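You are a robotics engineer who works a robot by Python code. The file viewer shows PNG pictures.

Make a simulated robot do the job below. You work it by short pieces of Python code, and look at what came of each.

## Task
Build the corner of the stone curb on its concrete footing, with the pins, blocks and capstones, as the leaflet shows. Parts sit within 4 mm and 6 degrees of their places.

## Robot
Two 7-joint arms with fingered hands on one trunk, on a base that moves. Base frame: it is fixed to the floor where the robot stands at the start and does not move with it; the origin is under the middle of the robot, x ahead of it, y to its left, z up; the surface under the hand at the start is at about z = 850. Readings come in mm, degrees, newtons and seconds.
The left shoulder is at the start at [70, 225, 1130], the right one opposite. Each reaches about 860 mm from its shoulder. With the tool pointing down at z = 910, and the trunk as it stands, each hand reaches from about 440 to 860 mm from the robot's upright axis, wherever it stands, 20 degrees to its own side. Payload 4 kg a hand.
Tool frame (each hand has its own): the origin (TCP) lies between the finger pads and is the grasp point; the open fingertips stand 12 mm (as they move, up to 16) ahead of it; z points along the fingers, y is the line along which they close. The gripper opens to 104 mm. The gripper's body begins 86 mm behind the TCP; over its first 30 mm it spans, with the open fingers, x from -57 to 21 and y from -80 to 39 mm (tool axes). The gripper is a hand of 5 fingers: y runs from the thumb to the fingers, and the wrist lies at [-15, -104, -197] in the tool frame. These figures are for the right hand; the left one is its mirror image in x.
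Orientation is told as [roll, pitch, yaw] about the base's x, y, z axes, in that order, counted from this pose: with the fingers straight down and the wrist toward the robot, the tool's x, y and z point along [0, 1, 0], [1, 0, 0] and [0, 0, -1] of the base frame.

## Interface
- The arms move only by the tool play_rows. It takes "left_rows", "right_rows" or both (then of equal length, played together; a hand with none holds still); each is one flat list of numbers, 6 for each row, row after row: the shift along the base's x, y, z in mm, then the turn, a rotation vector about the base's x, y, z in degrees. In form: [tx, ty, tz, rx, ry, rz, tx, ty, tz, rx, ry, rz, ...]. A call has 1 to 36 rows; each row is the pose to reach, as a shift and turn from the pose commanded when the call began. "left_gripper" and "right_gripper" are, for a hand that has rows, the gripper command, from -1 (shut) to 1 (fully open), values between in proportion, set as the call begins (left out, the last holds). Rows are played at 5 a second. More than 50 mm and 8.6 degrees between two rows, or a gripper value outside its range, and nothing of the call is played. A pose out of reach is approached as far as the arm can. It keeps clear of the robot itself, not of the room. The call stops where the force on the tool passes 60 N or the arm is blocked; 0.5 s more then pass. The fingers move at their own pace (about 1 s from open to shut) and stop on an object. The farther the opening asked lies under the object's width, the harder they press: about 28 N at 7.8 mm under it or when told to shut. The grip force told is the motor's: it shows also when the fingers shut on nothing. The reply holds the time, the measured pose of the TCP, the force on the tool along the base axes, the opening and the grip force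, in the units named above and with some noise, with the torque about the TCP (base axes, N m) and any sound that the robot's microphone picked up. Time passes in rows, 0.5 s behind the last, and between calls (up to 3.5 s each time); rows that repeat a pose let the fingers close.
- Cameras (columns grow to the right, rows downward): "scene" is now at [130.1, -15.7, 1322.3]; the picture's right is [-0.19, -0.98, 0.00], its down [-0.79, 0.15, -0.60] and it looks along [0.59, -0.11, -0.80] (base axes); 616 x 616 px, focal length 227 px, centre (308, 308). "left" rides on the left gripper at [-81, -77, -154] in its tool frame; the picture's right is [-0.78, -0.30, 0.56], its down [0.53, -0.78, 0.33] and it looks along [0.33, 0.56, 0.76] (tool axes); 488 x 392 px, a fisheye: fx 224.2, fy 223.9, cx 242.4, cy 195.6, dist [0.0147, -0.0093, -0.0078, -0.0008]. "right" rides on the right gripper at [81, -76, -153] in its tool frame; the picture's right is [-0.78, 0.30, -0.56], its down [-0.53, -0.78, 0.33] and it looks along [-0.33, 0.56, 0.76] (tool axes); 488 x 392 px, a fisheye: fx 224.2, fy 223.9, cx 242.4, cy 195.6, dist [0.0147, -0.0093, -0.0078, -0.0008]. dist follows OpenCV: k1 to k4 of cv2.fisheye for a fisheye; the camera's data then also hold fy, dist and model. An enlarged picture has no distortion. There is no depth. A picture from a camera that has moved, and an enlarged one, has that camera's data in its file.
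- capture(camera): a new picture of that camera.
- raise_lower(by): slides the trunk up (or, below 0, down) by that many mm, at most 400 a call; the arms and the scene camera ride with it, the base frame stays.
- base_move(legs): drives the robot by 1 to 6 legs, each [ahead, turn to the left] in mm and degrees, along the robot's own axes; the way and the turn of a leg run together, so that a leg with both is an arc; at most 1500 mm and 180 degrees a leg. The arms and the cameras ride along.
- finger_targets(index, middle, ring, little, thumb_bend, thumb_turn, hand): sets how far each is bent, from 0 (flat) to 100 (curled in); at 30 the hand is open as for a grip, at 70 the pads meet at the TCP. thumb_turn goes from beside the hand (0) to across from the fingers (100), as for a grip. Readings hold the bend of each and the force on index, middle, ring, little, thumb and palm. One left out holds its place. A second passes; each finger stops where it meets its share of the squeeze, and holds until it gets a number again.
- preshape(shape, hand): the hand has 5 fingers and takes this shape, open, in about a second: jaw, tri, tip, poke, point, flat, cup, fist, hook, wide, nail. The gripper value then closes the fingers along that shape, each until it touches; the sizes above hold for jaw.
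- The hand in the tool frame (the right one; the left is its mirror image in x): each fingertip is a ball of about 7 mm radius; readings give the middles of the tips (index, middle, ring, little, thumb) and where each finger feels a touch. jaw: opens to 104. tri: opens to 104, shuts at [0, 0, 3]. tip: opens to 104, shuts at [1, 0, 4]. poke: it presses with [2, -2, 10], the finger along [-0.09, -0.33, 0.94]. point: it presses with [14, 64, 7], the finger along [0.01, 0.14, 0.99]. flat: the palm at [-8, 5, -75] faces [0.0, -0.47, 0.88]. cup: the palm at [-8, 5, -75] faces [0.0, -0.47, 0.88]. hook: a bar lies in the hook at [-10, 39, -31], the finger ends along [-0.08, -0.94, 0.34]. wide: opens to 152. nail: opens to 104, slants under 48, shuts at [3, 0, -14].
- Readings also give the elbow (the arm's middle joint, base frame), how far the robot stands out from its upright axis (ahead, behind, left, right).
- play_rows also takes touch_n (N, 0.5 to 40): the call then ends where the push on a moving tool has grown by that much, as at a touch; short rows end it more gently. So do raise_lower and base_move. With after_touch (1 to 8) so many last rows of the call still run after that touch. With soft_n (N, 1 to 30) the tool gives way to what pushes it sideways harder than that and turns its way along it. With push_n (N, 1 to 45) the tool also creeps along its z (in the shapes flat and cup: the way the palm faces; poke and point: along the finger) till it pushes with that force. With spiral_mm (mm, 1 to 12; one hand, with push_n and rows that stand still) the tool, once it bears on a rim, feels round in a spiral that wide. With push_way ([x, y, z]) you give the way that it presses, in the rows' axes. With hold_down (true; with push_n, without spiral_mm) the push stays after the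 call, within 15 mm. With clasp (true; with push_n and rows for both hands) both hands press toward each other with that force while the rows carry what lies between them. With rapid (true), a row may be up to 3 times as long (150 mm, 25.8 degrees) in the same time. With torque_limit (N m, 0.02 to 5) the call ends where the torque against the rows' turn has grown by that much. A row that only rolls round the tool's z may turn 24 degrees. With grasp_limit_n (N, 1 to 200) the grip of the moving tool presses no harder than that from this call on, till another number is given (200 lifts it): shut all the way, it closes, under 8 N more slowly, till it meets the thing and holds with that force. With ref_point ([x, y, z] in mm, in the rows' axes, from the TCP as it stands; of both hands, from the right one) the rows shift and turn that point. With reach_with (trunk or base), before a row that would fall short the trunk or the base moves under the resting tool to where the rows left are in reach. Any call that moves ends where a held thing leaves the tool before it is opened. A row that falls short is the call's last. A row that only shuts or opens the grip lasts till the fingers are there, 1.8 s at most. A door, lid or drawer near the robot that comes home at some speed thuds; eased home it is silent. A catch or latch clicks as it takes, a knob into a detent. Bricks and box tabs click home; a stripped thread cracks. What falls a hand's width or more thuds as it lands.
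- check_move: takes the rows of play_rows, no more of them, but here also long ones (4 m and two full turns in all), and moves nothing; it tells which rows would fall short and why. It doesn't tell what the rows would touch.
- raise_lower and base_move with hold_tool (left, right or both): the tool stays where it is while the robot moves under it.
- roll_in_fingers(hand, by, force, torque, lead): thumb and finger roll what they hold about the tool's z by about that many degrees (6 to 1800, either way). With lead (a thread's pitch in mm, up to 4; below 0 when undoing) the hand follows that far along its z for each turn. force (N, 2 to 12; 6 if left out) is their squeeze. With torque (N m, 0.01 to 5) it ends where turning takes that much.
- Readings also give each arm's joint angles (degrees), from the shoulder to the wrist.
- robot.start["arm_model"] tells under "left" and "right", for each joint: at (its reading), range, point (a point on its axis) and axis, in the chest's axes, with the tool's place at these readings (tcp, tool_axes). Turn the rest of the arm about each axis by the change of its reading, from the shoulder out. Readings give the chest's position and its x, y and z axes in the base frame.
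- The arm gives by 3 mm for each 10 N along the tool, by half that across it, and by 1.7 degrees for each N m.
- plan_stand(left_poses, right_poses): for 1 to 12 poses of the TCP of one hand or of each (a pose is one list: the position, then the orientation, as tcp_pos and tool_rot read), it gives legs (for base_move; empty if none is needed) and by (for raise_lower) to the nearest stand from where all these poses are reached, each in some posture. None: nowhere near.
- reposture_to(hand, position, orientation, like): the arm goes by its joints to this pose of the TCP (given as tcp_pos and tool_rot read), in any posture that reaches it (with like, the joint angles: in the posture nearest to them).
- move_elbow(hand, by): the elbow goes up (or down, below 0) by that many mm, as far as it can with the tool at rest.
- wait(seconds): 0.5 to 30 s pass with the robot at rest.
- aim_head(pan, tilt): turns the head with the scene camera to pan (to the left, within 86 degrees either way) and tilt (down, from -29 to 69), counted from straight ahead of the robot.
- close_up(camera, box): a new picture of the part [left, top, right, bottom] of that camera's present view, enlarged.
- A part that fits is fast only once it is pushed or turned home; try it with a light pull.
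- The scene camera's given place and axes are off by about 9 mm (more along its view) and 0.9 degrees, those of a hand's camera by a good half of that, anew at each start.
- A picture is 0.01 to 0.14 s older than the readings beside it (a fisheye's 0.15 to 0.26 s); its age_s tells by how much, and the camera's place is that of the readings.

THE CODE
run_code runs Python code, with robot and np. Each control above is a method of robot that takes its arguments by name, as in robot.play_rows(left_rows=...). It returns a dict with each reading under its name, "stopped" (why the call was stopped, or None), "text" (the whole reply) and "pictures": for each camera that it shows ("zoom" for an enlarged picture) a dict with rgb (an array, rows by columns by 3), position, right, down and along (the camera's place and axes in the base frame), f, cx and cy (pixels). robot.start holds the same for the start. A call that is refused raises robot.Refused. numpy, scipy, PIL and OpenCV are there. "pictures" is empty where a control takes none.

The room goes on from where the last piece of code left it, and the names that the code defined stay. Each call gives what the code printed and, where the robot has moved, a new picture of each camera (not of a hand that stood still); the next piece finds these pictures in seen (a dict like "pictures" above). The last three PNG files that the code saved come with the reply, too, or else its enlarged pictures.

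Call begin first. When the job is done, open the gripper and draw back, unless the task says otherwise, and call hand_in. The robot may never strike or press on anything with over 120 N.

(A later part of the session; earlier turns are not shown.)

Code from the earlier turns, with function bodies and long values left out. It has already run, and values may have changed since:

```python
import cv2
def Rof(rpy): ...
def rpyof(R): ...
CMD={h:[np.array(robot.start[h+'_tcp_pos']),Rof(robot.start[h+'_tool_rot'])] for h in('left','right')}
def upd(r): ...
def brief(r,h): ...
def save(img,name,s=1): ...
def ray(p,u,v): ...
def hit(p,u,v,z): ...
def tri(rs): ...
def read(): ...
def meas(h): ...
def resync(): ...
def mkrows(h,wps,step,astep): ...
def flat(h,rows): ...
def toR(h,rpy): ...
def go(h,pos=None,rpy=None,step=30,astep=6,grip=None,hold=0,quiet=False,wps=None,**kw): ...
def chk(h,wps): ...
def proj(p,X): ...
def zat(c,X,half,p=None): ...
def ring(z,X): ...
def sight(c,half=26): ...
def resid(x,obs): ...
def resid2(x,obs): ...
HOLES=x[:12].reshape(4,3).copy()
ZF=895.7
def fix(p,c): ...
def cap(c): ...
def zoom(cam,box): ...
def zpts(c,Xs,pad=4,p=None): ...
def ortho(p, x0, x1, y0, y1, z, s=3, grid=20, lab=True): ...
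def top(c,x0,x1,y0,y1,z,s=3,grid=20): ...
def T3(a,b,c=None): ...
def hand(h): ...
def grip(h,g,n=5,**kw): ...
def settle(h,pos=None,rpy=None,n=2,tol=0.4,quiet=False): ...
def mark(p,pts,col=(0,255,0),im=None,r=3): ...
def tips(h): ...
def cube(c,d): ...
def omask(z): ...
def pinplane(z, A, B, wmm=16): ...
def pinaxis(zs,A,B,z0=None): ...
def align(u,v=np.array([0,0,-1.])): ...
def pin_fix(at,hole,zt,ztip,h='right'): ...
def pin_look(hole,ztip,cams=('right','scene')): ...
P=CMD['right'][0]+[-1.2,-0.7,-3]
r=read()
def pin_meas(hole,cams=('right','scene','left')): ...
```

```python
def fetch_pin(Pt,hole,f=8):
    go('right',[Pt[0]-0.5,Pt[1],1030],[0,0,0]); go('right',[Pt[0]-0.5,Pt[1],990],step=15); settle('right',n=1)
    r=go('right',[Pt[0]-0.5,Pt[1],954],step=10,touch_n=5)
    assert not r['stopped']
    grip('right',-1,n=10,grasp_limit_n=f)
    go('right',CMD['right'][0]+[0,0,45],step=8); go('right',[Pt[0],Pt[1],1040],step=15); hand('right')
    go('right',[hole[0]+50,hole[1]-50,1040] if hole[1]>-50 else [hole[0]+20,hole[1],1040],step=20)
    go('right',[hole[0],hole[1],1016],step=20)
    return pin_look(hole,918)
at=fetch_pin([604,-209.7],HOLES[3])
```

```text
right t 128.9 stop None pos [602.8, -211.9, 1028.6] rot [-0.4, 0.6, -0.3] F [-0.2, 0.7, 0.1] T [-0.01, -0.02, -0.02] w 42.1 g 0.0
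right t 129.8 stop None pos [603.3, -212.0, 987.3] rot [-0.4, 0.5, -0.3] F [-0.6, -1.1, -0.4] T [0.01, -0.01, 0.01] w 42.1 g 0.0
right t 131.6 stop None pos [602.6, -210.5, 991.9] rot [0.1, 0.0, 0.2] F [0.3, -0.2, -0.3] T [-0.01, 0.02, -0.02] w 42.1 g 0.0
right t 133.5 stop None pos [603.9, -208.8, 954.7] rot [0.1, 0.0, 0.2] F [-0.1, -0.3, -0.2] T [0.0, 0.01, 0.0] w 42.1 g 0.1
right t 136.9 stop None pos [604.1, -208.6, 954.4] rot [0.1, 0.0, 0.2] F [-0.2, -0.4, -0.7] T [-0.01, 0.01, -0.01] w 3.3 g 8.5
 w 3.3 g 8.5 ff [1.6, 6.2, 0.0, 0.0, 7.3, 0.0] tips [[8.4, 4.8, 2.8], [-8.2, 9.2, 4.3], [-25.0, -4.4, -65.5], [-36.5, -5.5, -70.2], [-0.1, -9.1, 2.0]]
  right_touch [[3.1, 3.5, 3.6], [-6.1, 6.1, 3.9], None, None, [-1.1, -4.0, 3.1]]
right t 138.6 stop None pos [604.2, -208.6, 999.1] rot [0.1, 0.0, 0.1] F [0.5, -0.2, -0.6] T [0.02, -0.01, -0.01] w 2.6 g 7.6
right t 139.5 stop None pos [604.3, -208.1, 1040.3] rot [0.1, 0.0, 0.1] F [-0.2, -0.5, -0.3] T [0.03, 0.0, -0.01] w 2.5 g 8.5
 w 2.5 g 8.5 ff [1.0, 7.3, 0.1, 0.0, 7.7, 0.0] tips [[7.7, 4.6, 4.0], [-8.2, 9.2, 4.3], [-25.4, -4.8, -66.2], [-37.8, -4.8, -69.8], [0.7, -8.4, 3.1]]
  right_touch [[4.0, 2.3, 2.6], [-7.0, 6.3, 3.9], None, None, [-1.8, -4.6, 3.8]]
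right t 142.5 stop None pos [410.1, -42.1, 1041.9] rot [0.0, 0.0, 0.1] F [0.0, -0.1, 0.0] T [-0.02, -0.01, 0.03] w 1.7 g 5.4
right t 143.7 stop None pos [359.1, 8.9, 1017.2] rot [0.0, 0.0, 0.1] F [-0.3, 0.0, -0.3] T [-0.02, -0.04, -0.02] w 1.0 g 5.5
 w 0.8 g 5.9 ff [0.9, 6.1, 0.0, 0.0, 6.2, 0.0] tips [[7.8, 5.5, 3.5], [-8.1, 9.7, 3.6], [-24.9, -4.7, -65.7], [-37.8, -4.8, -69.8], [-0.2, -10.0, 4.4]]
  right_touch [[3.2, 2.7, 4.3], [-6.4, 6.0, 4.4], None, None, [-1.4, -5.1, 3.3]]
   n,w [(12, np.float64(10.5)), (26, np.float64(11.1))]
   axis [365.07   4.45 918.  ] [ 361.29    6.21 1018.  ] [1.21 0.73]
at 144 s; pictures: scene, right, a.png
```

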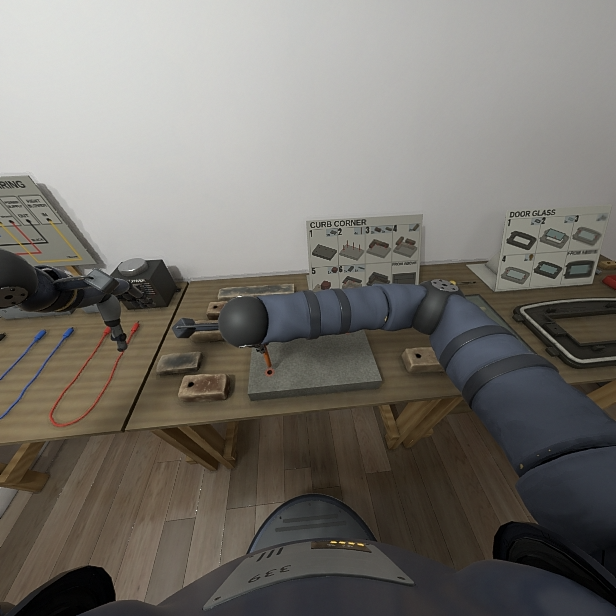

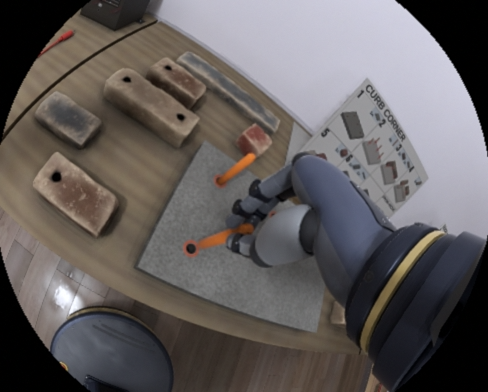

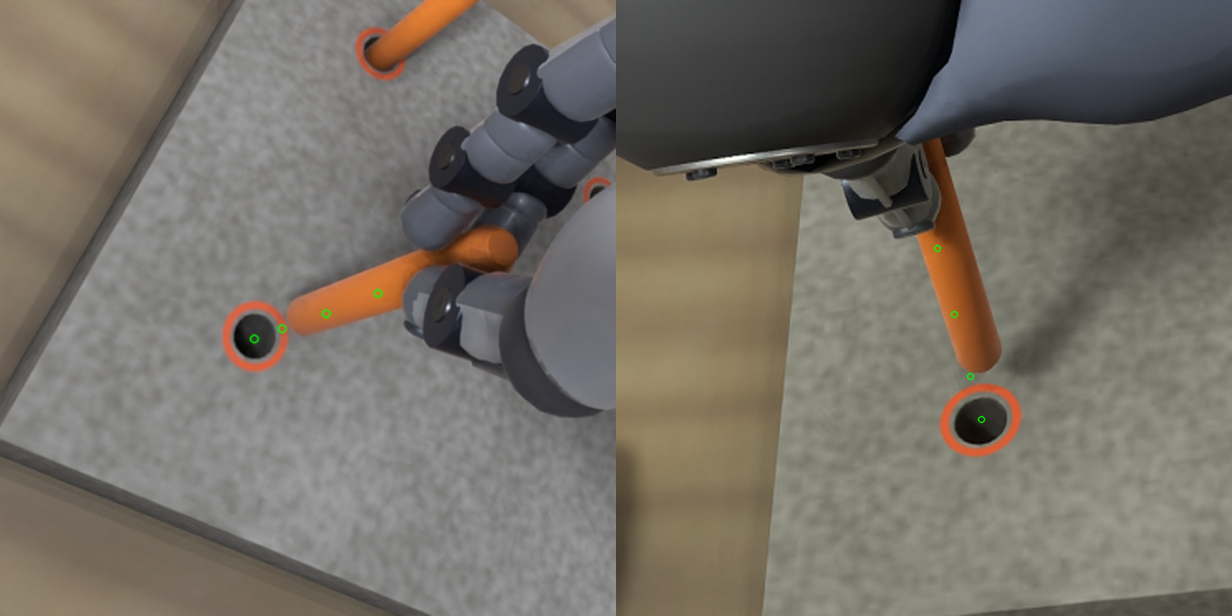

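```python
def put_pin(at,hole):
    pin_fix(at,hole,903,meas('right')[0][2]-96)
    at=pin_look(hole,903)
    d=hole[:2]-at(900)[:2]; print('   corr',d); assert np.linalg.norm(d)<4
    P=CMD['right'][0]+np.r_[d,-2]; go('right',P,step=4)
    r=go('right',P+[0,0,-42],step=3,touch_n=3); hand('right')
    at=pin_look(hole,893); return at
at=put_pin(at,HOLES[3])
```

```text
tip [364.95   4.5  921.  ] tilt 2.4 off [ 4.59 -2.54]
right t 145.2 stop None pos [359.2, 9.9, 998.9] rot [1.5, 2.1, 0.2] F [0.8, -0.2, -0.3] T [0.01, 0.01, 0.0] w 0.8 g 5.3
 w 1.0 g 6.0 ff [1.3, 5.9, 0.0, 0.0, 6.1, 0.0] tips [[9.3, 5.1, 4.1], [-8.1, 9.7, 3.6], [-24.9, -4.7, -65.7], [-37.8, -4.8, -69.8], [-0.2, -10.0, 4.4]]
  right_touch [[2.6, 2.7, 4.1], [-6.3, 5.9, 3.9], None, None, [-0.8, -5.1, 2.9]]
   n,w [(17, np.float64(10.8)), (21, np.float64(11.2))]
   axis [360.28   7.6  903.  ] [ 360.5     7.19 1003.  ] [1.22 0.71]
   corr [ 0.09 -0.57]
right t 146.4 stop None pos [358.3, 7.5, 997.6] rot [1.5, 2.1, 0.3] F [-0.4, -0.5, 0.0] T [-0.03, -0.04, 0.03] w 1.5 g 6.9
  resync err 37.7 0.2
right t 147.6 stop stopped in row 4 (right hand): the force on the tool changed by as much as was asked; the commanded pose now lies on the row's line, as far along as the tool got pos [359.4, 9.1, 992.9] rot [1.3, 2.2, 0.1] F [0.1, 0.1, 0.2] T [-0.01, 0.02, 0.01] w 3.9 g 8.3
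 w 3.9 g 8.3 ff [2.1, 7.9, 0.0, 0.0, 8.1, 0.0] tips [[8.6, 5.7, 3.3], [-8.9, 10.0, 4.6], [-24.9, -4.3, -64.7], [-37.8, -4.8, -69.8], [0.4, -9.8, 3.1]]
  right_touch [[2.6, 3.6, 2.3], [-5.5, 5.7, 4.2], None, None, [-1.0, -3.7, 3.2]]
 w 3.9 g 8.2 ff [2.1, 8.0, 0.0, 0.0, 8.1, 0.0] tips [[8.6, 5.7, 3.3], [-8.9, 10.0, 4.6], [-24.9, -4.3, -64.7], [-37.8, -4.8, -69.8], [0.4, -9.8, 3.1]]
  right_touch [[3.0, 4.2, 2.6], [-5.5, 6.0, 3.3], None, None, [-1.1, -3.6, 2.7]]
   n,w [(21, np.float64(11.1)), (27, np.float64(11.3))]
   axis [355.68   7.66 893.  ] [359.93   6.24 993.  ] [1.24 0.67]
at 148 s; pictures: scene, right, a.png
```

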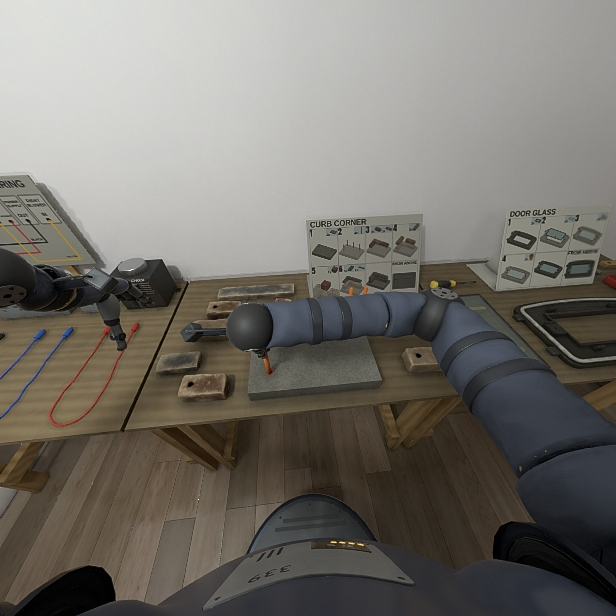

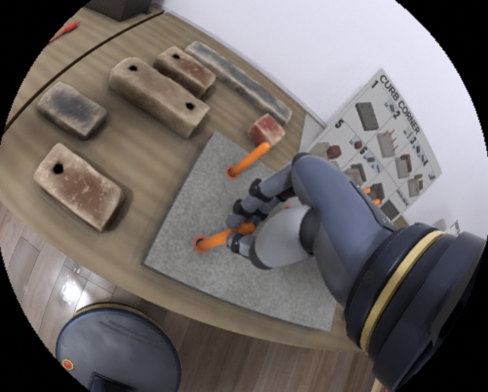

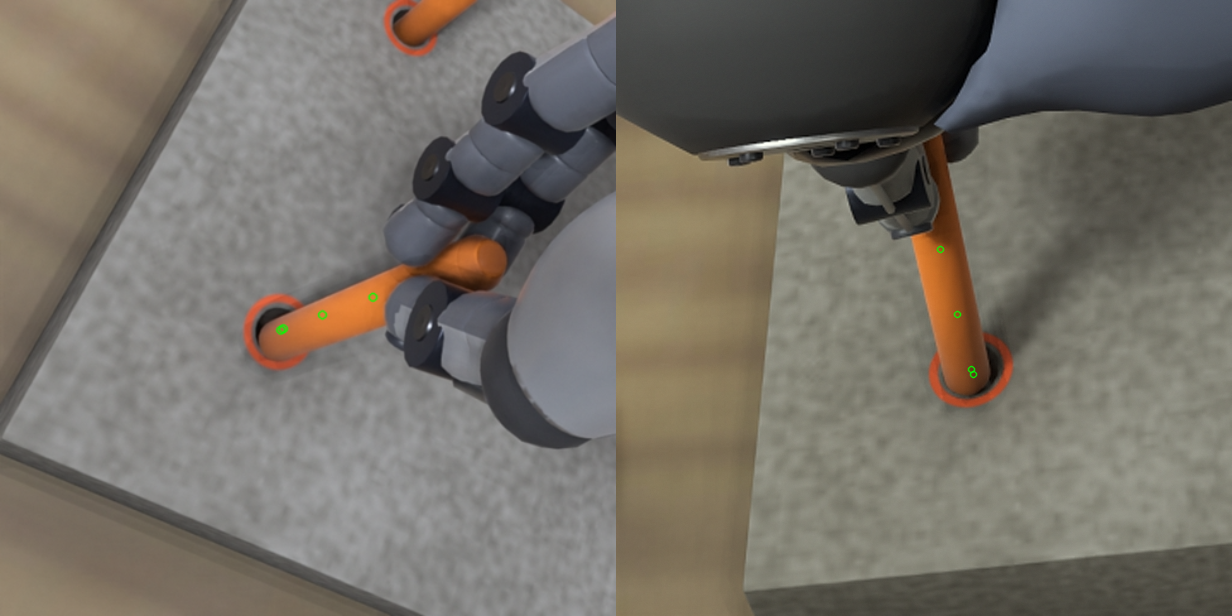

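```python
go('right',CMD['right'][0]+[0,0,4],step=3)
at=pin_look(HOLES[3],901)
def put2(at,hole):
    mp,mR=meas('right')
    pin_fix(at,hole,899,mp[2]-96)
    r=go('right',CMD['right'][0]+[0,0,-40],step=3,touch_n=3); hand('right')
    return pin_look(hole,893)
at=put2(at,HOLES[3])
```

```text
right t 148.7 stop None pos [359.9, 7.9, 996.4] rot [1.3, 2.2, 0.1] F [-0.3, 0.1, -0.1] T [-0.01, -0.03, 0.02] w 3.9 g 8.1
 w 3.9 g 7.8 ff [2.1, 7.9, 0.0, 0.0, 8.0, 0.1] tips [[8.6, 5.7, 3.3], [-8.9, 10.0, 4.6], [-24.9, -4.3, -64.7], [-37.8, -4.8, -69.8], [0.4, -9.8, 3.1]]
  right_touch [[3.0, 3.9, 3.4], [-5.9, 5.8, 3.8], None, None, [-1.8, -3.9, 3.8]]
   n,w [(21, np.float64(10.9)), (24, np.float64(11.4))]
   axis [356.     8.09 901.  ] [ 360.33    6.52 1001.  ] [1.24 0.67]
   tip [355.98   8.1  900.7 ] tilt 2.6 off [-4.38  1.06]
right t 149.8 stop None pos [360.0, 8.9, 995.7] rot [0.1, -0.3, 0.1] F [-0.9, -0.6, -0.6] T [0.01, -0.03, 0.01] w 2.6 g 7.8
  resync err 13.2 0.3
right t 152.6 stop stopped in row 12 (right hand): the force on the tool changed by as much as was asked; the commanded pose now lies on the row's line, as far along as the tool got pos [358.5, 9.1, 968.0] rot [0.1, -0.2, 0.1] F [0.1, -0.2, 1.2] T [-0.03, 0.01, 0.03] w 3.2 g 8.0
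 w 3.2 g 8.0 ff [1.8, 8.3, 0.1, 0.0, 8.5, 0.1] tips [[7.6, 4.7, 3.3], [-8.9, 10.0, 4.6], [-24.9, -4.3, -64.7], [-37.8, -4.8, -69.8], [-1.0, -9.2, 3.5]]
  right_touch [[2.6, 3.6, 3.1], [-6.3, 6.2, 4.8], None, None, [-1.7, -3.9, 2.9]]
 w 3.2 g 8.1 ff [1.9, 8.3, 0.0, 0.1, 8.4, 0.0] tips [[7.6, 4.7, 3.3], [-8.9, 10.0, 4.6], [-24.9, -4.3, -64.7], [-37.8, -4.8, -69.8], [-1.0, -9.2, 3.5]]
  right_touch [[2.9, 4.6, 3.0], [-6.1, 5.7, 5.0], None, None, [-2.4, -4.2, 3.4]]
   n,w [(13, np.float64(10.7)), (14, np.float64(11.3))]
   axis [360.73   6.91 893.  ] [361.31   6.68 993.  ] [1.23 0.69]
at 153 s; pictures: scene, right, a.png
```

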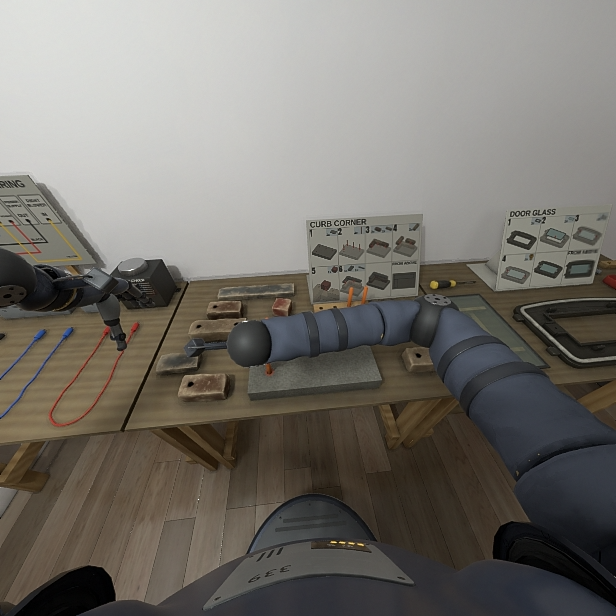

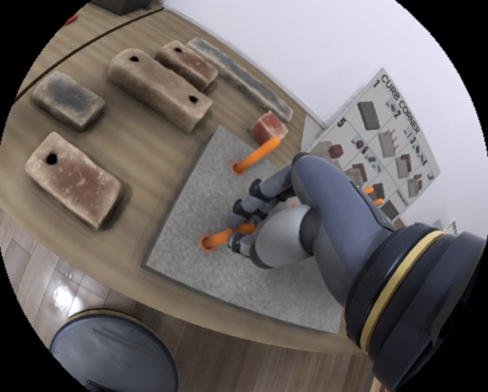

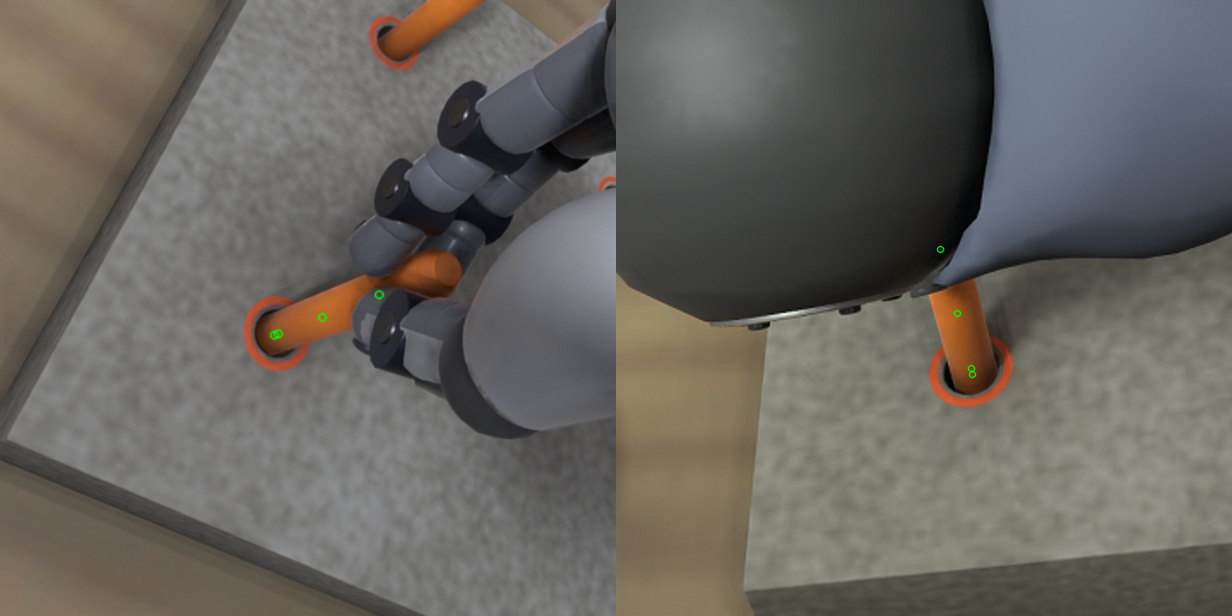

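```python
def release_pin():
    grip('right',-0.65,n=4); grip('right',-0.2,n=3)
    go('right',CMD['right'][0]+[0,0,70],step=15)
release_pin()
go('right',[560,-259,1040],[0,0,0]); read()
pin_meas(HOLES[3],('scene','left'))
at=fetch_pin([605.8,-260],HOLES[1],f=11)
```

```text
right t 154.8 stop None pos [358.6, 9.1, 967.6] rot [0.1, -0.2, 0.1] F [0.3, -0.9, 0.0] T [0.02, -0.02, 0.0] w 16.7 g 0.1
 w 16.7 g 0.1 ff [0.1, 0.0, 0.0, 0.0, 0.0, 0.0] tips [[7.8, 16.3, 4.1], [-8.5, 16.1, 4.2], [-24.7, -6.6, -56.1], [-36.0, -9.1, -62.1], [-0.2, -17.1, 3.2]]
  right_touch [[2.9, 4.6, 3.0], [-6.1, 5.7, 5.0], None, None, [-2.4, -4.2, 3.4]]
right t 156.2 stop None pos [358.6, 9.1, 967.6] rot [0.1, -0.2, 0.1] F [0.4, 1.0, 0.1] T [0.01, 0.01, 0.0] w 39.0 g 0.0
 w 39.0 g 0.0 ff [0.0, 0.0, 0.0, 0.0, 0.0, 0.0] tips [[8.2, 25.9, 5.1], [-8.7, 27.9, 4.0], [-24.7, -6.6, -56.1], [-36.0, -9.1, -62.1], [0.8, -28.7, 4.0]]
  right_touch [[2.9, 4.6, 3.0], [-6.1, 5.7, 5.0], None, None, [-2.4, -4.2, 3.4]]
right t 157.7 stop None pos [358.3, 8.6, 1038.6] rot [0.1, -0.2, 0.2] F [-0.4, 0.0, -0.1] T [0.02, -0.02, 0.03] w 39.0 g 0.1
right t 160.6 stop None pos [561.5, -261.0, 1039.0] rot [0.2, -0.2, 0.2] F [-0.2, 0.4, -0.5] T [-0.01, 0.02, 0.0] w 39.0 g 0.1
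   n,w [(27, np.float64(11.4)), (22, np.float64(12.2))]
   axis [360.87   6.74 895.7 ] [362.13   6.95 980.  ] [1.03 0.97]
right t 161.9 stop None pos [606.2, -260.8, 1029.6] rot [0.2, 0.0, 0.2] F [-0.8, -0.2, 0.1] T [-0.02, 0.01, -0.02] w 39.0 g 0.1
right t 162.9 stop None pos [607.1, -261.2, 989.3] rot [0.2, -0.1, 0.1] F [0.5, -0.4, 0.5] T [0.0, 0.02, 0.01] w 39.0 g 0.1
right t 164.3 stop None pos [605.3, -259.5, 990.6] rot [0.2, -0.1, 0.1] F [0.7, -0.1, 0.5] T [-0.04, 0.02, 0.01] w 39.0 g 0.0
right t 166.3 stop None pos [605.5, -261.1, 953.9] rot [0.2, -0.1, 0.1] F [0.3, -0.1, 0.2] T [-0.01, -0.01, 0.04] w 39.0 g 0.0
right t 169.9 stop None pos [605.2, -260.3, 953.9] rot [0.1, -0.3, 0.1] F [0.2, -0.4, -0.3] T [0.01, -0.02, 0.02] w 1.2 g 10.6
 w 1.2 g 10.6 ff [4.8, 12.0, 0.1, 0.0, 8.5, 0.0] tips [[7.8, -1.0, 3.0], [-7.8, 11.3, 5.0], [-24.5, -5.8, -65.4], [-36.5, -5.5, -69.4], [-0.3, -8.5, 2.1]]
  right_touch [[2.7, 1.8, 1.5], [-4.2, 7.2, 3.4], None, None, [-1.3, -3.3, 2.9]]
right t 171.6 stop None pos [607.6, -260.4, 999.0] rot [0.3, 0.3, -0.3] F [-0.2, 0.0, 0.0] T [0.0, -0.01, 0.02] w 0.7 g 11.1
right t 172.6 stop None pos [605.4, -260.2, 1041.1] rot [0.2, 0.2, -0.3] F [-0.6, 0.4, 0.5] T [0.01, -0.03, 0.01] w 0.9 g 11.0
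 w 0.9 g 11.0 ff [3.2, 11.6, 0.0, 0.1, 9.2, 0.1] tips [[8.5, 1.1, 2.9], [-7.8, 10.2, 4.5], [-24.5, -5.8, -65.4], [-36.5, -5.5, -69.4], [-0.1, -8.4, 1.7]]
  right_touch [[2.8, 1.4, 2.3], [-5.8, 8.4, 4.2], None, None, [-0.7, -2.3, 2.0]]
right t 175.2 stop None pos [503.9, -111.1, 1039.3] rot [0.1, 0.1, -0.3] F [0.5, -0.6, -1.6] T [0.0, 0.04, -0.01] w 0.9 g 10.8
right t 176.1 stop None pos [483.7, -110.9, 1016.1] rot [0.2, 0.1, -0.3] F [-0.1, -0.9, 0.1] T [0.0, -0.02, 0.0] w 0.9 g 11.1
 w 0.9 g 11.4 ff [3.4, 11.5, 0.0, 0.0, 9.0, 0.0] tips [[8.5, 1.1, 2.9], [-7.8, 10.2, 4.5], [-24.5, -5.8, -65.4], [-36.5, -5.5, -69.4], [-0.1, -8.4, 1.7]]
  right_touch [[2.6, 2.6, 1.3], [-6.5, 8.5, 4.2], None, None, [-1.6, -3.4, 3.2]]
   n,w [(29, np.float64(10.9)), (29, np.float64(11.5))]
   axis [ 478.88 -106.    918.  ] [ 486.47 -112.56 1018.  ] [1.34 0.45]
at 177 s; pictures: scene, right, a.png
```

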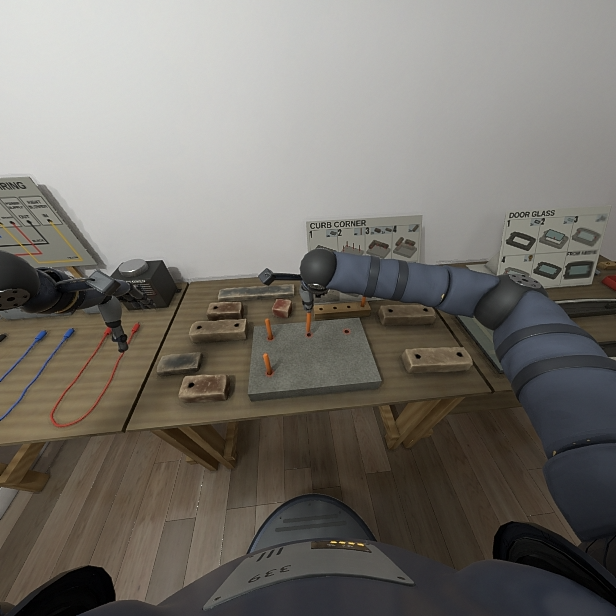

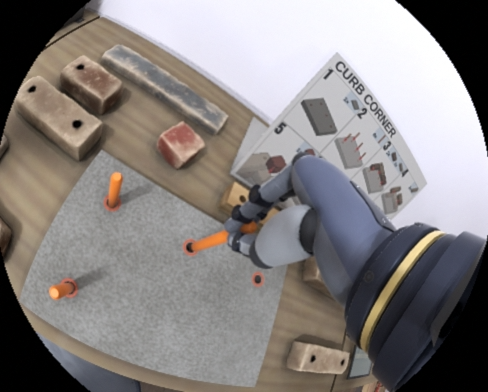

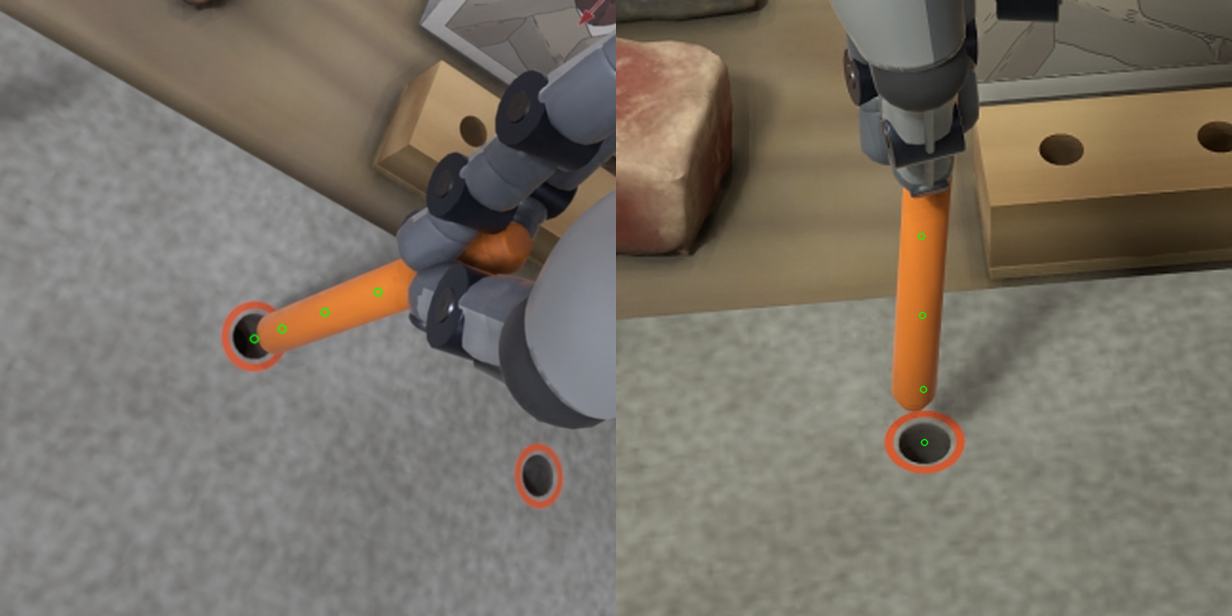

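```python
C3=('right','scene','left')
pin_fix(at,HOLES[1],904,meas('right')[0][2]-96)
at=pin_look(HOLES[1],903,C3)
at=put2(at,HOLES[1])
```

```text
tip [ 479.04 -106.14  920.2 ] tilt 5.7 off [-4.44  3.15]
right t 177.5 stop None pos [481.6, -105.4, 999.6] rot [-3.6, -4.2, -0.2] F [-0.2, -0.6, -0.3] T [0.04, -0.05, 0.0] w 0.9 g 11.0
 w 1.4 g 11.0 ff [3.0, 11.3, 0.0, 0.1, 8.5, 0.1] tips [[8.5, 1.1, 2.9], [-8.0, 10.9, 3.9], [-24.5, -5.8, -65.4], [-36.5, -5.5, -69.4], [-0.2, -8.7, 1.7]]
  right_touch [[3.6, 1.7, 2.0], [-6.1, 6.7, 3.6], None, None, [-1.5, -3.8, 4.1]]
   n,w [(22, np.float64(11.0)), (27, np.float64(11.2)), (26, np.float64(12.8))]
   axis [ 483.89 -109.24  903.  ] [ 484.68 -109.21 1003.  ] [1.6  0.67]
   tip [ 483.9  -109.24  903.8 ] tilt 0.5 off [0.41 0.05]
right t 178.7 stop None pos [480.2, -107.2, 995.0] rot [-3.7, -4.8, -0.2] F [0.3, 0.3, 0.3] T [-0.01, 0.04, 0.02] w 1.5 g 10.8
  resync err 11.8 0.1
right t 181.6 stop stopped in row 12 (right hand): the force on the tool changed by as much as was asked; the commanded pose now lies on the row's line, as far along as the tool got pos [480.1, -106.3, 966.8] rot [-3.6, -4.7, -0.2] F [0.5, 0.3, 0.8] T [-0.03, -0.02, 0.03] w 1.9 g 10.4
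 w 1.9 g 10.4 ff [3.6, 11.6, 0.1, 0.0, 9.0, 0.0] tips [[8.5, 1.1, 2.9], [-8.0, 10.9, 3.9], [-24.5, -5.8, -65.4], [-36.5, -5.5, -69.4], [-0.2, -8.7, 1.7]]
  right_touch [[2.5, 2.9, 1.1], [-6.3, 7.5, 4.3], None, None, [-0.6, -3.7, 2.7]]
 w 1.9 g 10.8 ff [3.7, 11.6, 0.0, 0.1, 9.0, 0.1] tips [[8.5, 1.1, 2.9], [-8.0, 10.9, 3.9], [-24.5, -5.8, -65.4], [-36.5, -5.5, -69.4], [-0.2, -8.7, 1.7]]
  right_touch [[2.6, 2.2, 1.9], [-6.3, 7.2, 3.5], None, None, [-1.1, -4.5, 2.7]]
   n,w [(15, np.float64(10.8)), (14, np.float64(11.2))]
   axis [ 483.12 -109.66  893.  ] [ 482.19 -109.73  993.  ] [1.33 0.49]
at 182 s; pictures: scene, right, a.png
```

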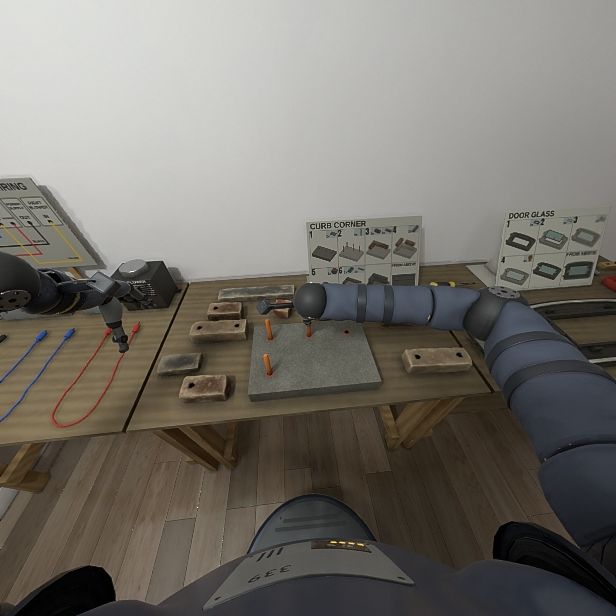

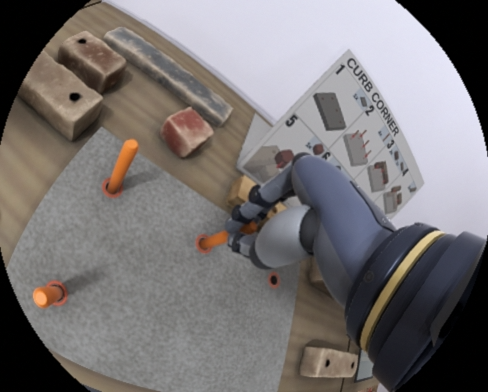

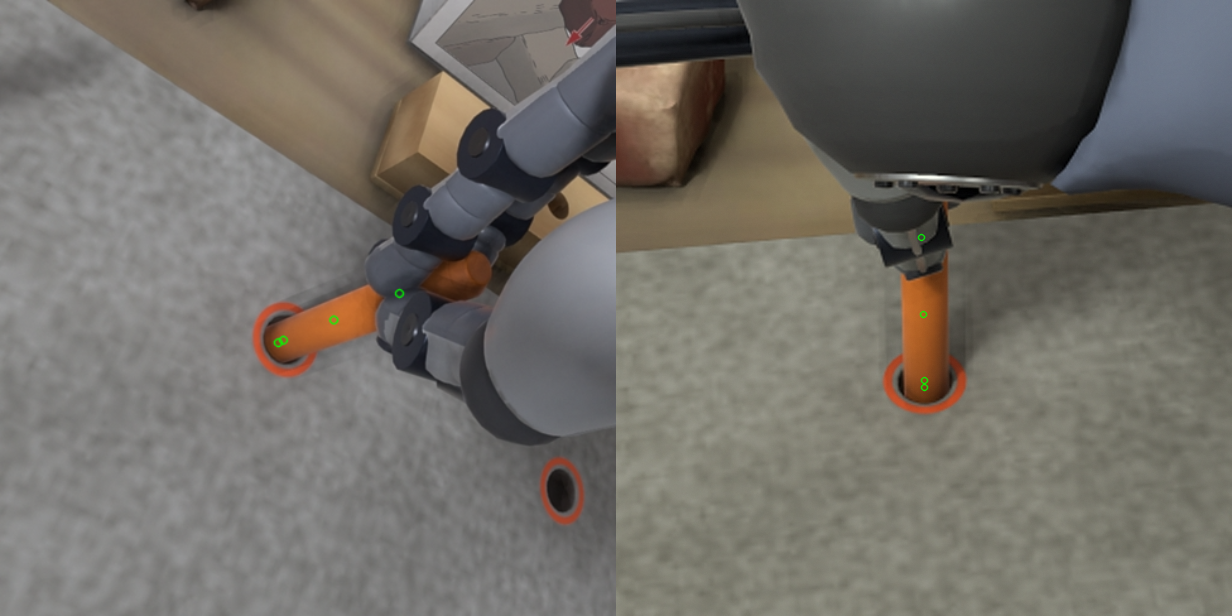

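```python
release_pin()
go('right',[560,-309,1040],[0,0,0]); read()
pin_meas(HOLES[1],('scene','left'))
at=fetch_pin([606.8,-311],HOLES[2],f=10)
```

```text
right t 183.9 stop None pos [480.9, -107.5, 965.9] rot [-3.6, -4.7, -0.2] F [-0.7, 0.6, 0.1] T [-0.01, 0.03, -0.02] w 20.0 g 0.0
 w 20.0 g 0.0 ff [0.0, 0.0, 0.0, 0.0, 0.0, 0.0] tips [[8.8, 15.9, 3.8], [-8.8, 16.0, 3.6], [-25.0, -7.1, -55.0], [-37.2, -7.6, -62.1], [0.1, -16.3, 3.1]]
  right_touch [[2.6, 2.2, 1.9], [-6.3, 7.2, 3.5], None, None, [-1.1, -4.5, 2.7]]
right t 185.1 stop None pos [480.9, -107.5, 965.9] rot [-3.6, -4.7, -0.2] F [-0.5, 0.7, -0.1] T [-0.01, -0.02, -0.06] w 41.8 g 0.1
 w 41.8 g 0.1 ff [0.1, 0.0, 0.1, 0.0, 0.0, 0.0] tips [[9.2, 27.9, 4.4], [-8.7, 28.7, 4.2], [-25.0, -7.1, -55.0], [-37.2, -7.6, -62.1], [-0.5, -29.1, 2.8]]
  right_touch [[2.6, 2.2, 1.9], [-6.3, 7.2, 3.5], None, None, [-1.1, -4.5, 2.7]]
right t 186.5 stop None pos [479.3, -107.4, 1037.1] rot [-3.7, -4.7, -0.3] F [0.7, 0.6, 0.1] T [0.03, 0.0, 0.01] w 41.8 g 0.1
right t 188.6 stop None pos [559.0, -308.7, 1040.0] rot [-0.1, -0.3, 0.2] F [-0.4, -0.1, -0.4] T [-0.03, 0.0, 0.0] w 41.8 g 0.1
   n,w [(27, np.float64(11.3)), (26, np.float64(12.6))]
   axis [ 483.23 -109.95  895.7 ] [ 484.01 -110.06  980.  ] [1.26 0.65]
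right t 189.9 stop None pos [606.3, -310.8, 1028.8] rot [-0.1, 0.1, 0.2] F [-0.2, 0.6, 0.6] T [0.0, 0.03, 0.01] w 41.8 g 0.0
right t 191.0 stop None pos [607.3, -312.1, 989.7] rot [-0.2, -0.2, 0.1] F [0.2, 0.6, 0.0] T [-0.02, 0.0, 0.0] w 41.8 g 0.0
right t 192.4 stop None pos [605.9, -311.5, 990.5] rot [-0.1, -0.2, 0.1] F [-0.1, -0.2, 0.3] T [0.03, -0.02, 0.02] w 41.8 g 0.0
right t 194.3 stop None pos [606.9, -311.8, 955.2] rot [-0.1, -0.2, 0.2] F [0.1, 0.0, 1.0] T [-0.01, -0.03, -0.03] w 41.8 g 0.0
right t 198.1 stop None pos [607.0, -312.0, 955.2] rot [-0.2, -0.2, 0.1] F [1.2, 0.0, 0.5] T [-0.01, -0.04, 0.03] w 1.6 g 9.9
 w 1.6 g 9.9 ff [4.1, 4.6, 0.1, 0.0, 8.6, 0.0] tips [[9.1, 3.9, 3.8], [-8.8, 5.4, 4.4], [-24.8, -4.2, -65.6], [-36.3, -4.8, -71.3], [-0.2, -12.5, 2.8]]
  right_touch [[5.2, 0.8, 3.9], [-5.3, 2.5, 5.6], None, None, [-0.6, -7.3, 3.6]]
right t 199.7 stop None pos [605.7, -310.6, 999.4] rot [-0.1, -0.2, 0.1] F [0.4, -0.1, 0.2] T [0.03, 0.03, -0.02] w 1.6 g 10.4
right t 200.8 stop None pos [605.1, -310.9, 1039.8] rot [-0.2, -0.2, 0.2] F [-0.6, -0.2, 0.0] T [0.0, -0.02, -0.01] w 1.7 g 10.6
 w 1.7 g 10.6 ff [4.3, 5.4, 0.1, 0.0, 9.4, 0.1] tips [[9.1, 3.9, 3.8], [-8.8, 5.4, 4.4], [-24.8, -4.2, -65.6], [-36.3, -4.8, -71.3], [-0.2, -12.5, 2.8]]
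  right_touch [[4.8, 1.3, 4.1], [-5.4, 3.0, 3.8], None, None, [0.3, -7.0, 2.8]]
right t 202.6 stop None pos [505.0, -231.3, 1039.9] rot [0.0, 0.0, 0.1] F [-0.6, -0.7, 0.1] T [0.01, -0.04, 0.02] w 1.9 g 10.8
right t 203.3 stop None pos [485.5, -230.5, 1016.2] rot [0.0, 0.0, 0.1] F [0.0, -0.2, 0.5] T [0.02, 0.01, -0.02] w 1.9 g 10.0
 w 1.9 g 9.7 ff [4.5, 5.5, 0.0, 0.0, 9.4, 0.0] tips [[9.1, 3.9, 3.8], [-8.8, 5.4, 4.4], [-24.8, -4.2, -65.6], [-36.3, -4.8, -71.3], [-0.2, -12.5, 2.8]]
  right_touch [[5.8, 1.5, 3.9], [-4.8, 3.1, 4.2], None, None, [0.2, -7.3, 3.7]]
   n,w [(26, np.float64(10.9)), (25, np.float64(11.7))]
   axis [ 485.01 -227.86  918.  ] [ 484.08 -229.23 1018.  ] [1.38 0.33]
at 204 s; pictures: scene, right, a.png
```

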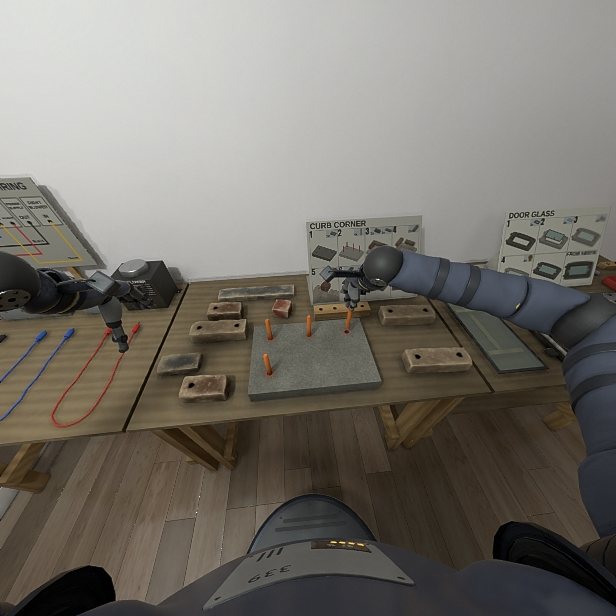

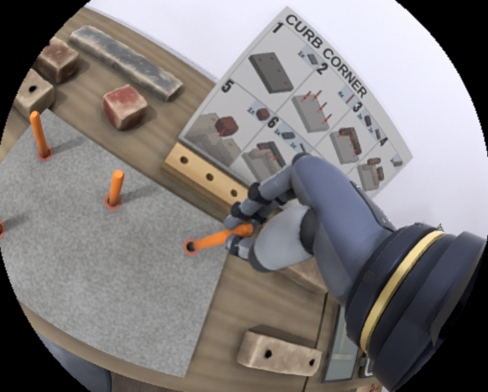

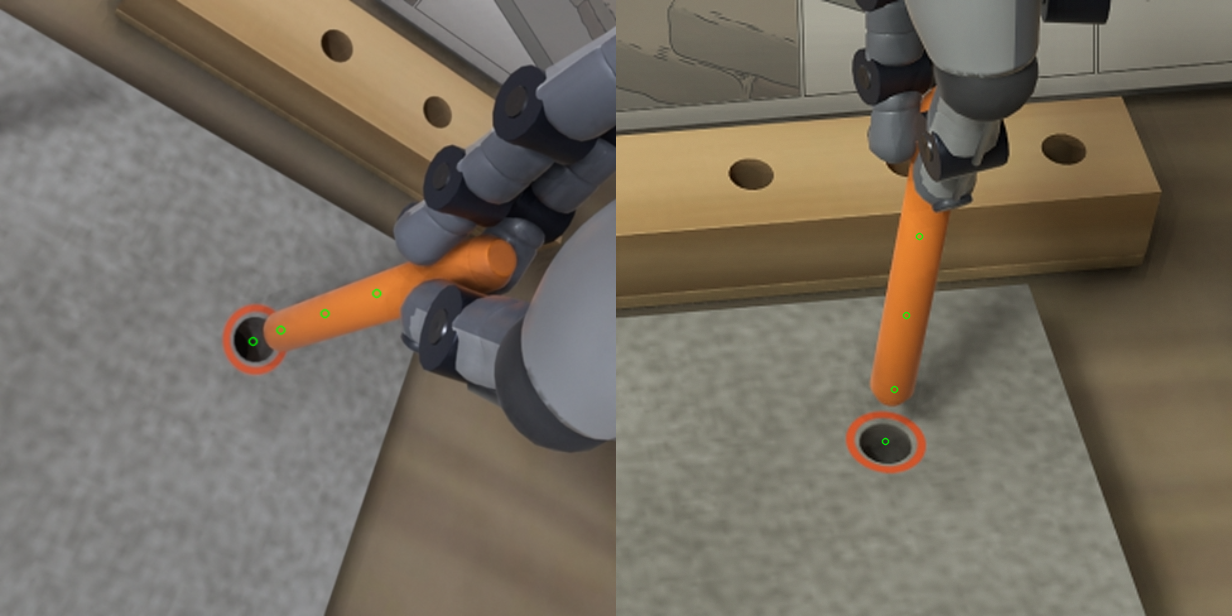

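```python
go('right',CMD['right'][0]+[1.5,-1.3,-17],step=6)
at=pin_look(HOLES[2],903)
at=put2(at,HOLES[2])
```

```text
right t 204.9 stop None pos [486.2, -231.2, 999.6] rot [0.0, 0.1, 0.1] F [-0.4, -0.1, 0.0] T [-0.01, -0.02, 0.03] w 2.0 g 9.5
 w 2.6 g 9.7 ff [3.8, 5.1, 0.0, 0.0, 9.1, 0.0] tips [[9.1, 3.9, 3.8], [-10.7, 6.1, 4.6], [-24.8, -4.2, -65.6], [-36.3, -4.8, -71.3], [0.5, -12.4, 1.5]]
  right_touch [[5.2, 1.2, 4.3], [-5.5, 3.0, 4.1], None, None, [-0.6, -6.8, 3.2]]
   n,w [(21, np.float64(10.7)), (26, np.float64(11.3))]
   axis [ 485.02 -230.24  903.  ] [ 484.68 -230.37 1003.  ] [1.38 0.32]
   tip [ 485.02 -230.24  903.4 ] tilt 0.2 off [-1.97 -1.06]
right t 206.2 stop None pos [490.5, -229.8, 994.2] rot [0.0, 0.1, 0.1] F [-0.2, -1.0, -1.2] T [0.01, -0.02, -0.04] w 2.6 g 9.6
  resync err 13.1 0.2
right t 209.1 stop stopped in row 12 (right hand): the force on the tool changed by as much as was asked; the commanded pose now lies on the row's line, as far along as the tool got pos [490.5, -229.7, 967.9] rot [0.0, 0.1, 0.1] F [-0.9, 0.2, 0.2] T [-0.02, 0.01, -0.03] w 3.0 g 10.2
 w 3.0 g 10.2 ff [4.2, 5.8, 0.1, 0.0, 9.9, 0.0] tips [[8.2, 2.6, 3.6], [-9.5, 4.8, 3.9], [-24.8, -4.2, -65.6], [-36.3, -4.8, -71.3], [0.5, -12.4, 1.5]]
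  right_touch [[5.4, 0.7, 4.2], [-6.2, 3.7, 4.7], None, None, [-1.2, -6.6, 3.4]]
 w 3.1 g 10.7 ff [6.6, 8.3, 0.0, 0.0, 10.0, 0.1] tips [[8.0, 3.6, 3.8], [-9.4, 6.3, 3.6], [-24.8, -4.2, -65.6], [-36.3, -4.8, -71.3], [-1.1, -11.6, 2.3]]
  right_touch [[4.3, 1.2, 3.6], [-5.7, 2.6, 5.4], None, None, [-0.8, -5.5, 1.5]]
   n,w [(15, np.float64(10.7)), (19, np.float64(11.3))]
   axis [ 486.97 -229.05  893.  ] [ 490.26 -230.07  993.  ] [1.38 0.31]
at 210 s; pictures: scene, right, a.png
```

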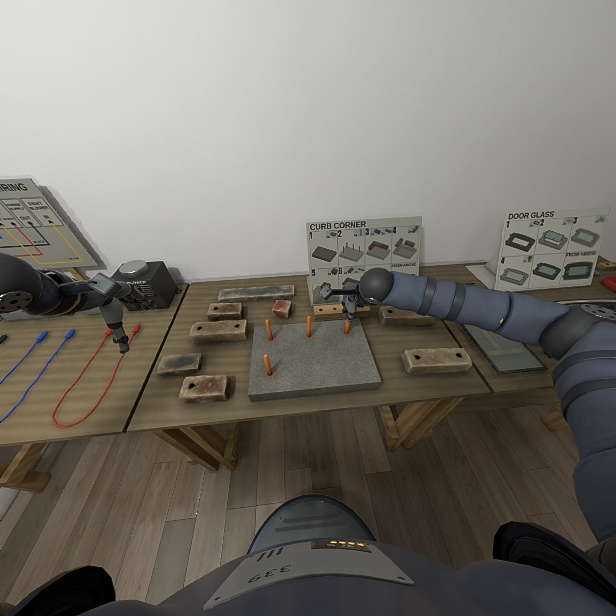

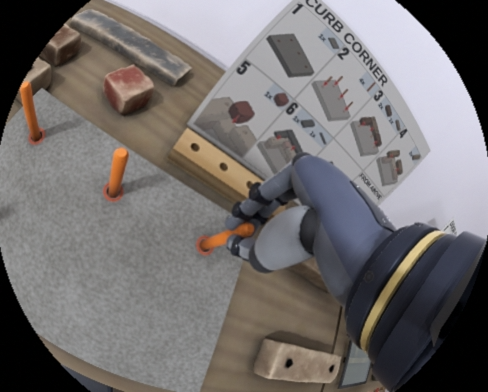

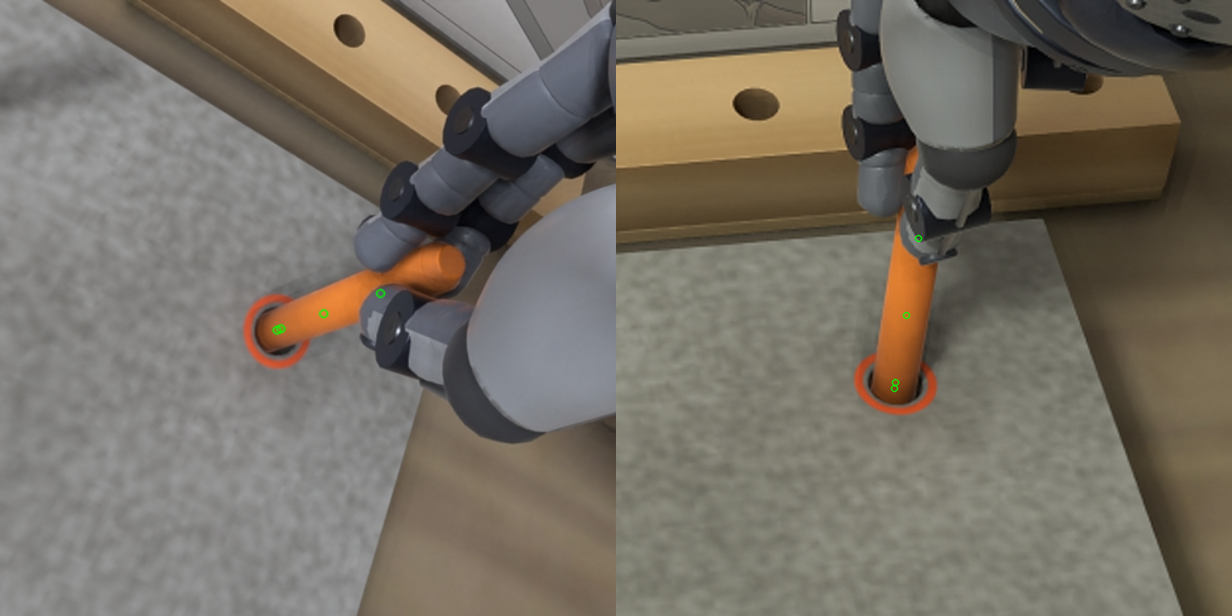

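```python
go('right',CMD['right'][0]+[-2.5,0.5,0],step=2)
release_pin()
go('right',[420,-330,1060],[0,0,0]); read()
def all_pins(cams=('right','scene','left'),zlo=905,idx=range(4)):
    out={};ims=[]
    for i in idx:
        hole=HOLES[i]; c=np.r_[hole[:2],945]; zs=[zpts(k,cube(c,40)) for k in cams]
        at,sv=pinaxis(zs,np.r_[hole[:2],zlo],np.r_[hole[:2],972]); out[i]=at(980)
        print(i,'base off',(at(ZF)-hole)[:2],'top off',(at(980)-hole)[:2],sv)
        ims.append(np.vstack([cv2.resize(mark(z,[at(981)],r=2),(360,360)) for z in zs]))
    save(np.hstack(ims),'a.png'); return out
PTOP=all_pins()
```

```text
right t 210.3 stop None pos [487.7, -229.6, 966.2] rot [0.0, 0.1, 0.1] F [-0.3, -1.4, 0.7] T [0.02, -0.02, 0.0] w 3.2 g 10.3
right t 212.2 stop None pos [487.7, -229.5, 966.0] rot [0.0, 0.1, 0.1] F [0.3, 0.8, -0.5] T [0.0, -0.02, 0.02] w 20.8 g 0.0
 w 20.8 g 0.0 ff [0.0, 0.0, 0.0, 0.1, 0.1, 0.1] tips [[8.5, 17.4, 3.8], [-8.4, 16.3, 4.3], [-24.5, -6.8, -55.3], [-36.0, -7.9, -61.9], [0.6, -16.9, 2.4]]
  right_touch [[3.7, 1.9, 4.5], [-6.2, 3.8, 5.0], None, None, [-1.0, -6.3, 2.0]]
right t 213.4 stop None pos [487.7, -229.5, 966.0] rot [0.0, 0.1, 0.1] F [0.1, -0.4, -0.5] T [0.01, 0.02, 0.03] w 43.3 g 0.0
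 w 43.3 g 0.0 ff [0.0, 0.0, 0.0, 0.0, 0.0, 0.1] tips [[8.4, 28.2, 4.3], [-9.0, 27.6, 4.3], [-24.5, -6.8, -55.3], [-36.0, -7.9, -61.9], [0.0, -28.8, 1.8]]
  right_touch [[3.7, 1.9, 4.5], [-6.2, 3.8, 5.0], None, None, [-1.0, -6.3, 2.0]]
right t 214.8 stop None pos [486.2, -228.7, 1037.3] rot [0.0, 0.1, 0.1] F [0.5, 0.0, -0.5] T [0.02, 0.03, -0.01] w 43.3 g 0.1
right t 216.2 stop None pos [419.7, -330.5, 1059.7] rot [0.1, 0.0, 0.1] F [1.1, 0.2, -0.3] T [0.01, 0.01, -0.01] w 43.3 g 0.0
   n,w [(19, np.float64(12.4)), (26, np.float64(11.5)), (27, np.float64(11.8))]
0 base off [-1.21 -1.3 ] top off [-0.9  -1.13] [1.33 1.12]
   n,w [(27, np.float64(11.5)), (28, np.float64(11.3)), (25, np.float64(12.7))]
1 base off [-0.01 -1.08] top off [ 0.45 -1.07] [1.35 1.09]
   n,w [(26, np.float64(11.1)), (27, np.float64(11.6)), (6, np.float64(13.4))]
2 base off [-2.33  0.14] top off [ 3.24 -0.56] [1.52 0.82]
Traceback (most recent call last):
  File "code32", line 13, in <module>
    PTOP=all_pins()
  File "code32", line 9, in all_pins
    at,sv=pinaxis(zs,np.r_[hole[:2],zlo],np.r_[hole[:2],972]); out[i]=at(980)
          ~~~~~~~^^^^^^^^^^^^^^^^^^^^^^^^^^^^^^^^^^^^^^^^^^^^
  File "code20", line 26, in pinaxis
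    pl=[pinplane(z,A,B) for z in zs]; print('   n,w',[(p[2],round(p[3],1)) for p in pl])
        ~~~~~~~~^^^^^^^
  File "code20", line 22, in pinplane
    nn=np.linalg.svd(ds)[2][-1]; e=np.abs(ds@nn); ds=ds[e<=max(2.0*e.std()+e.mean(),1e-5)]
       ~~~~~~~~~~~~~^^^^
numpy.linalg.LinAlgError: 1-dimensional array given. Array must be at least two-dimensional
at 217 s; pictures: scene, right, 486_zoom.png, 488_zoom.png, 490_zoom.png
```

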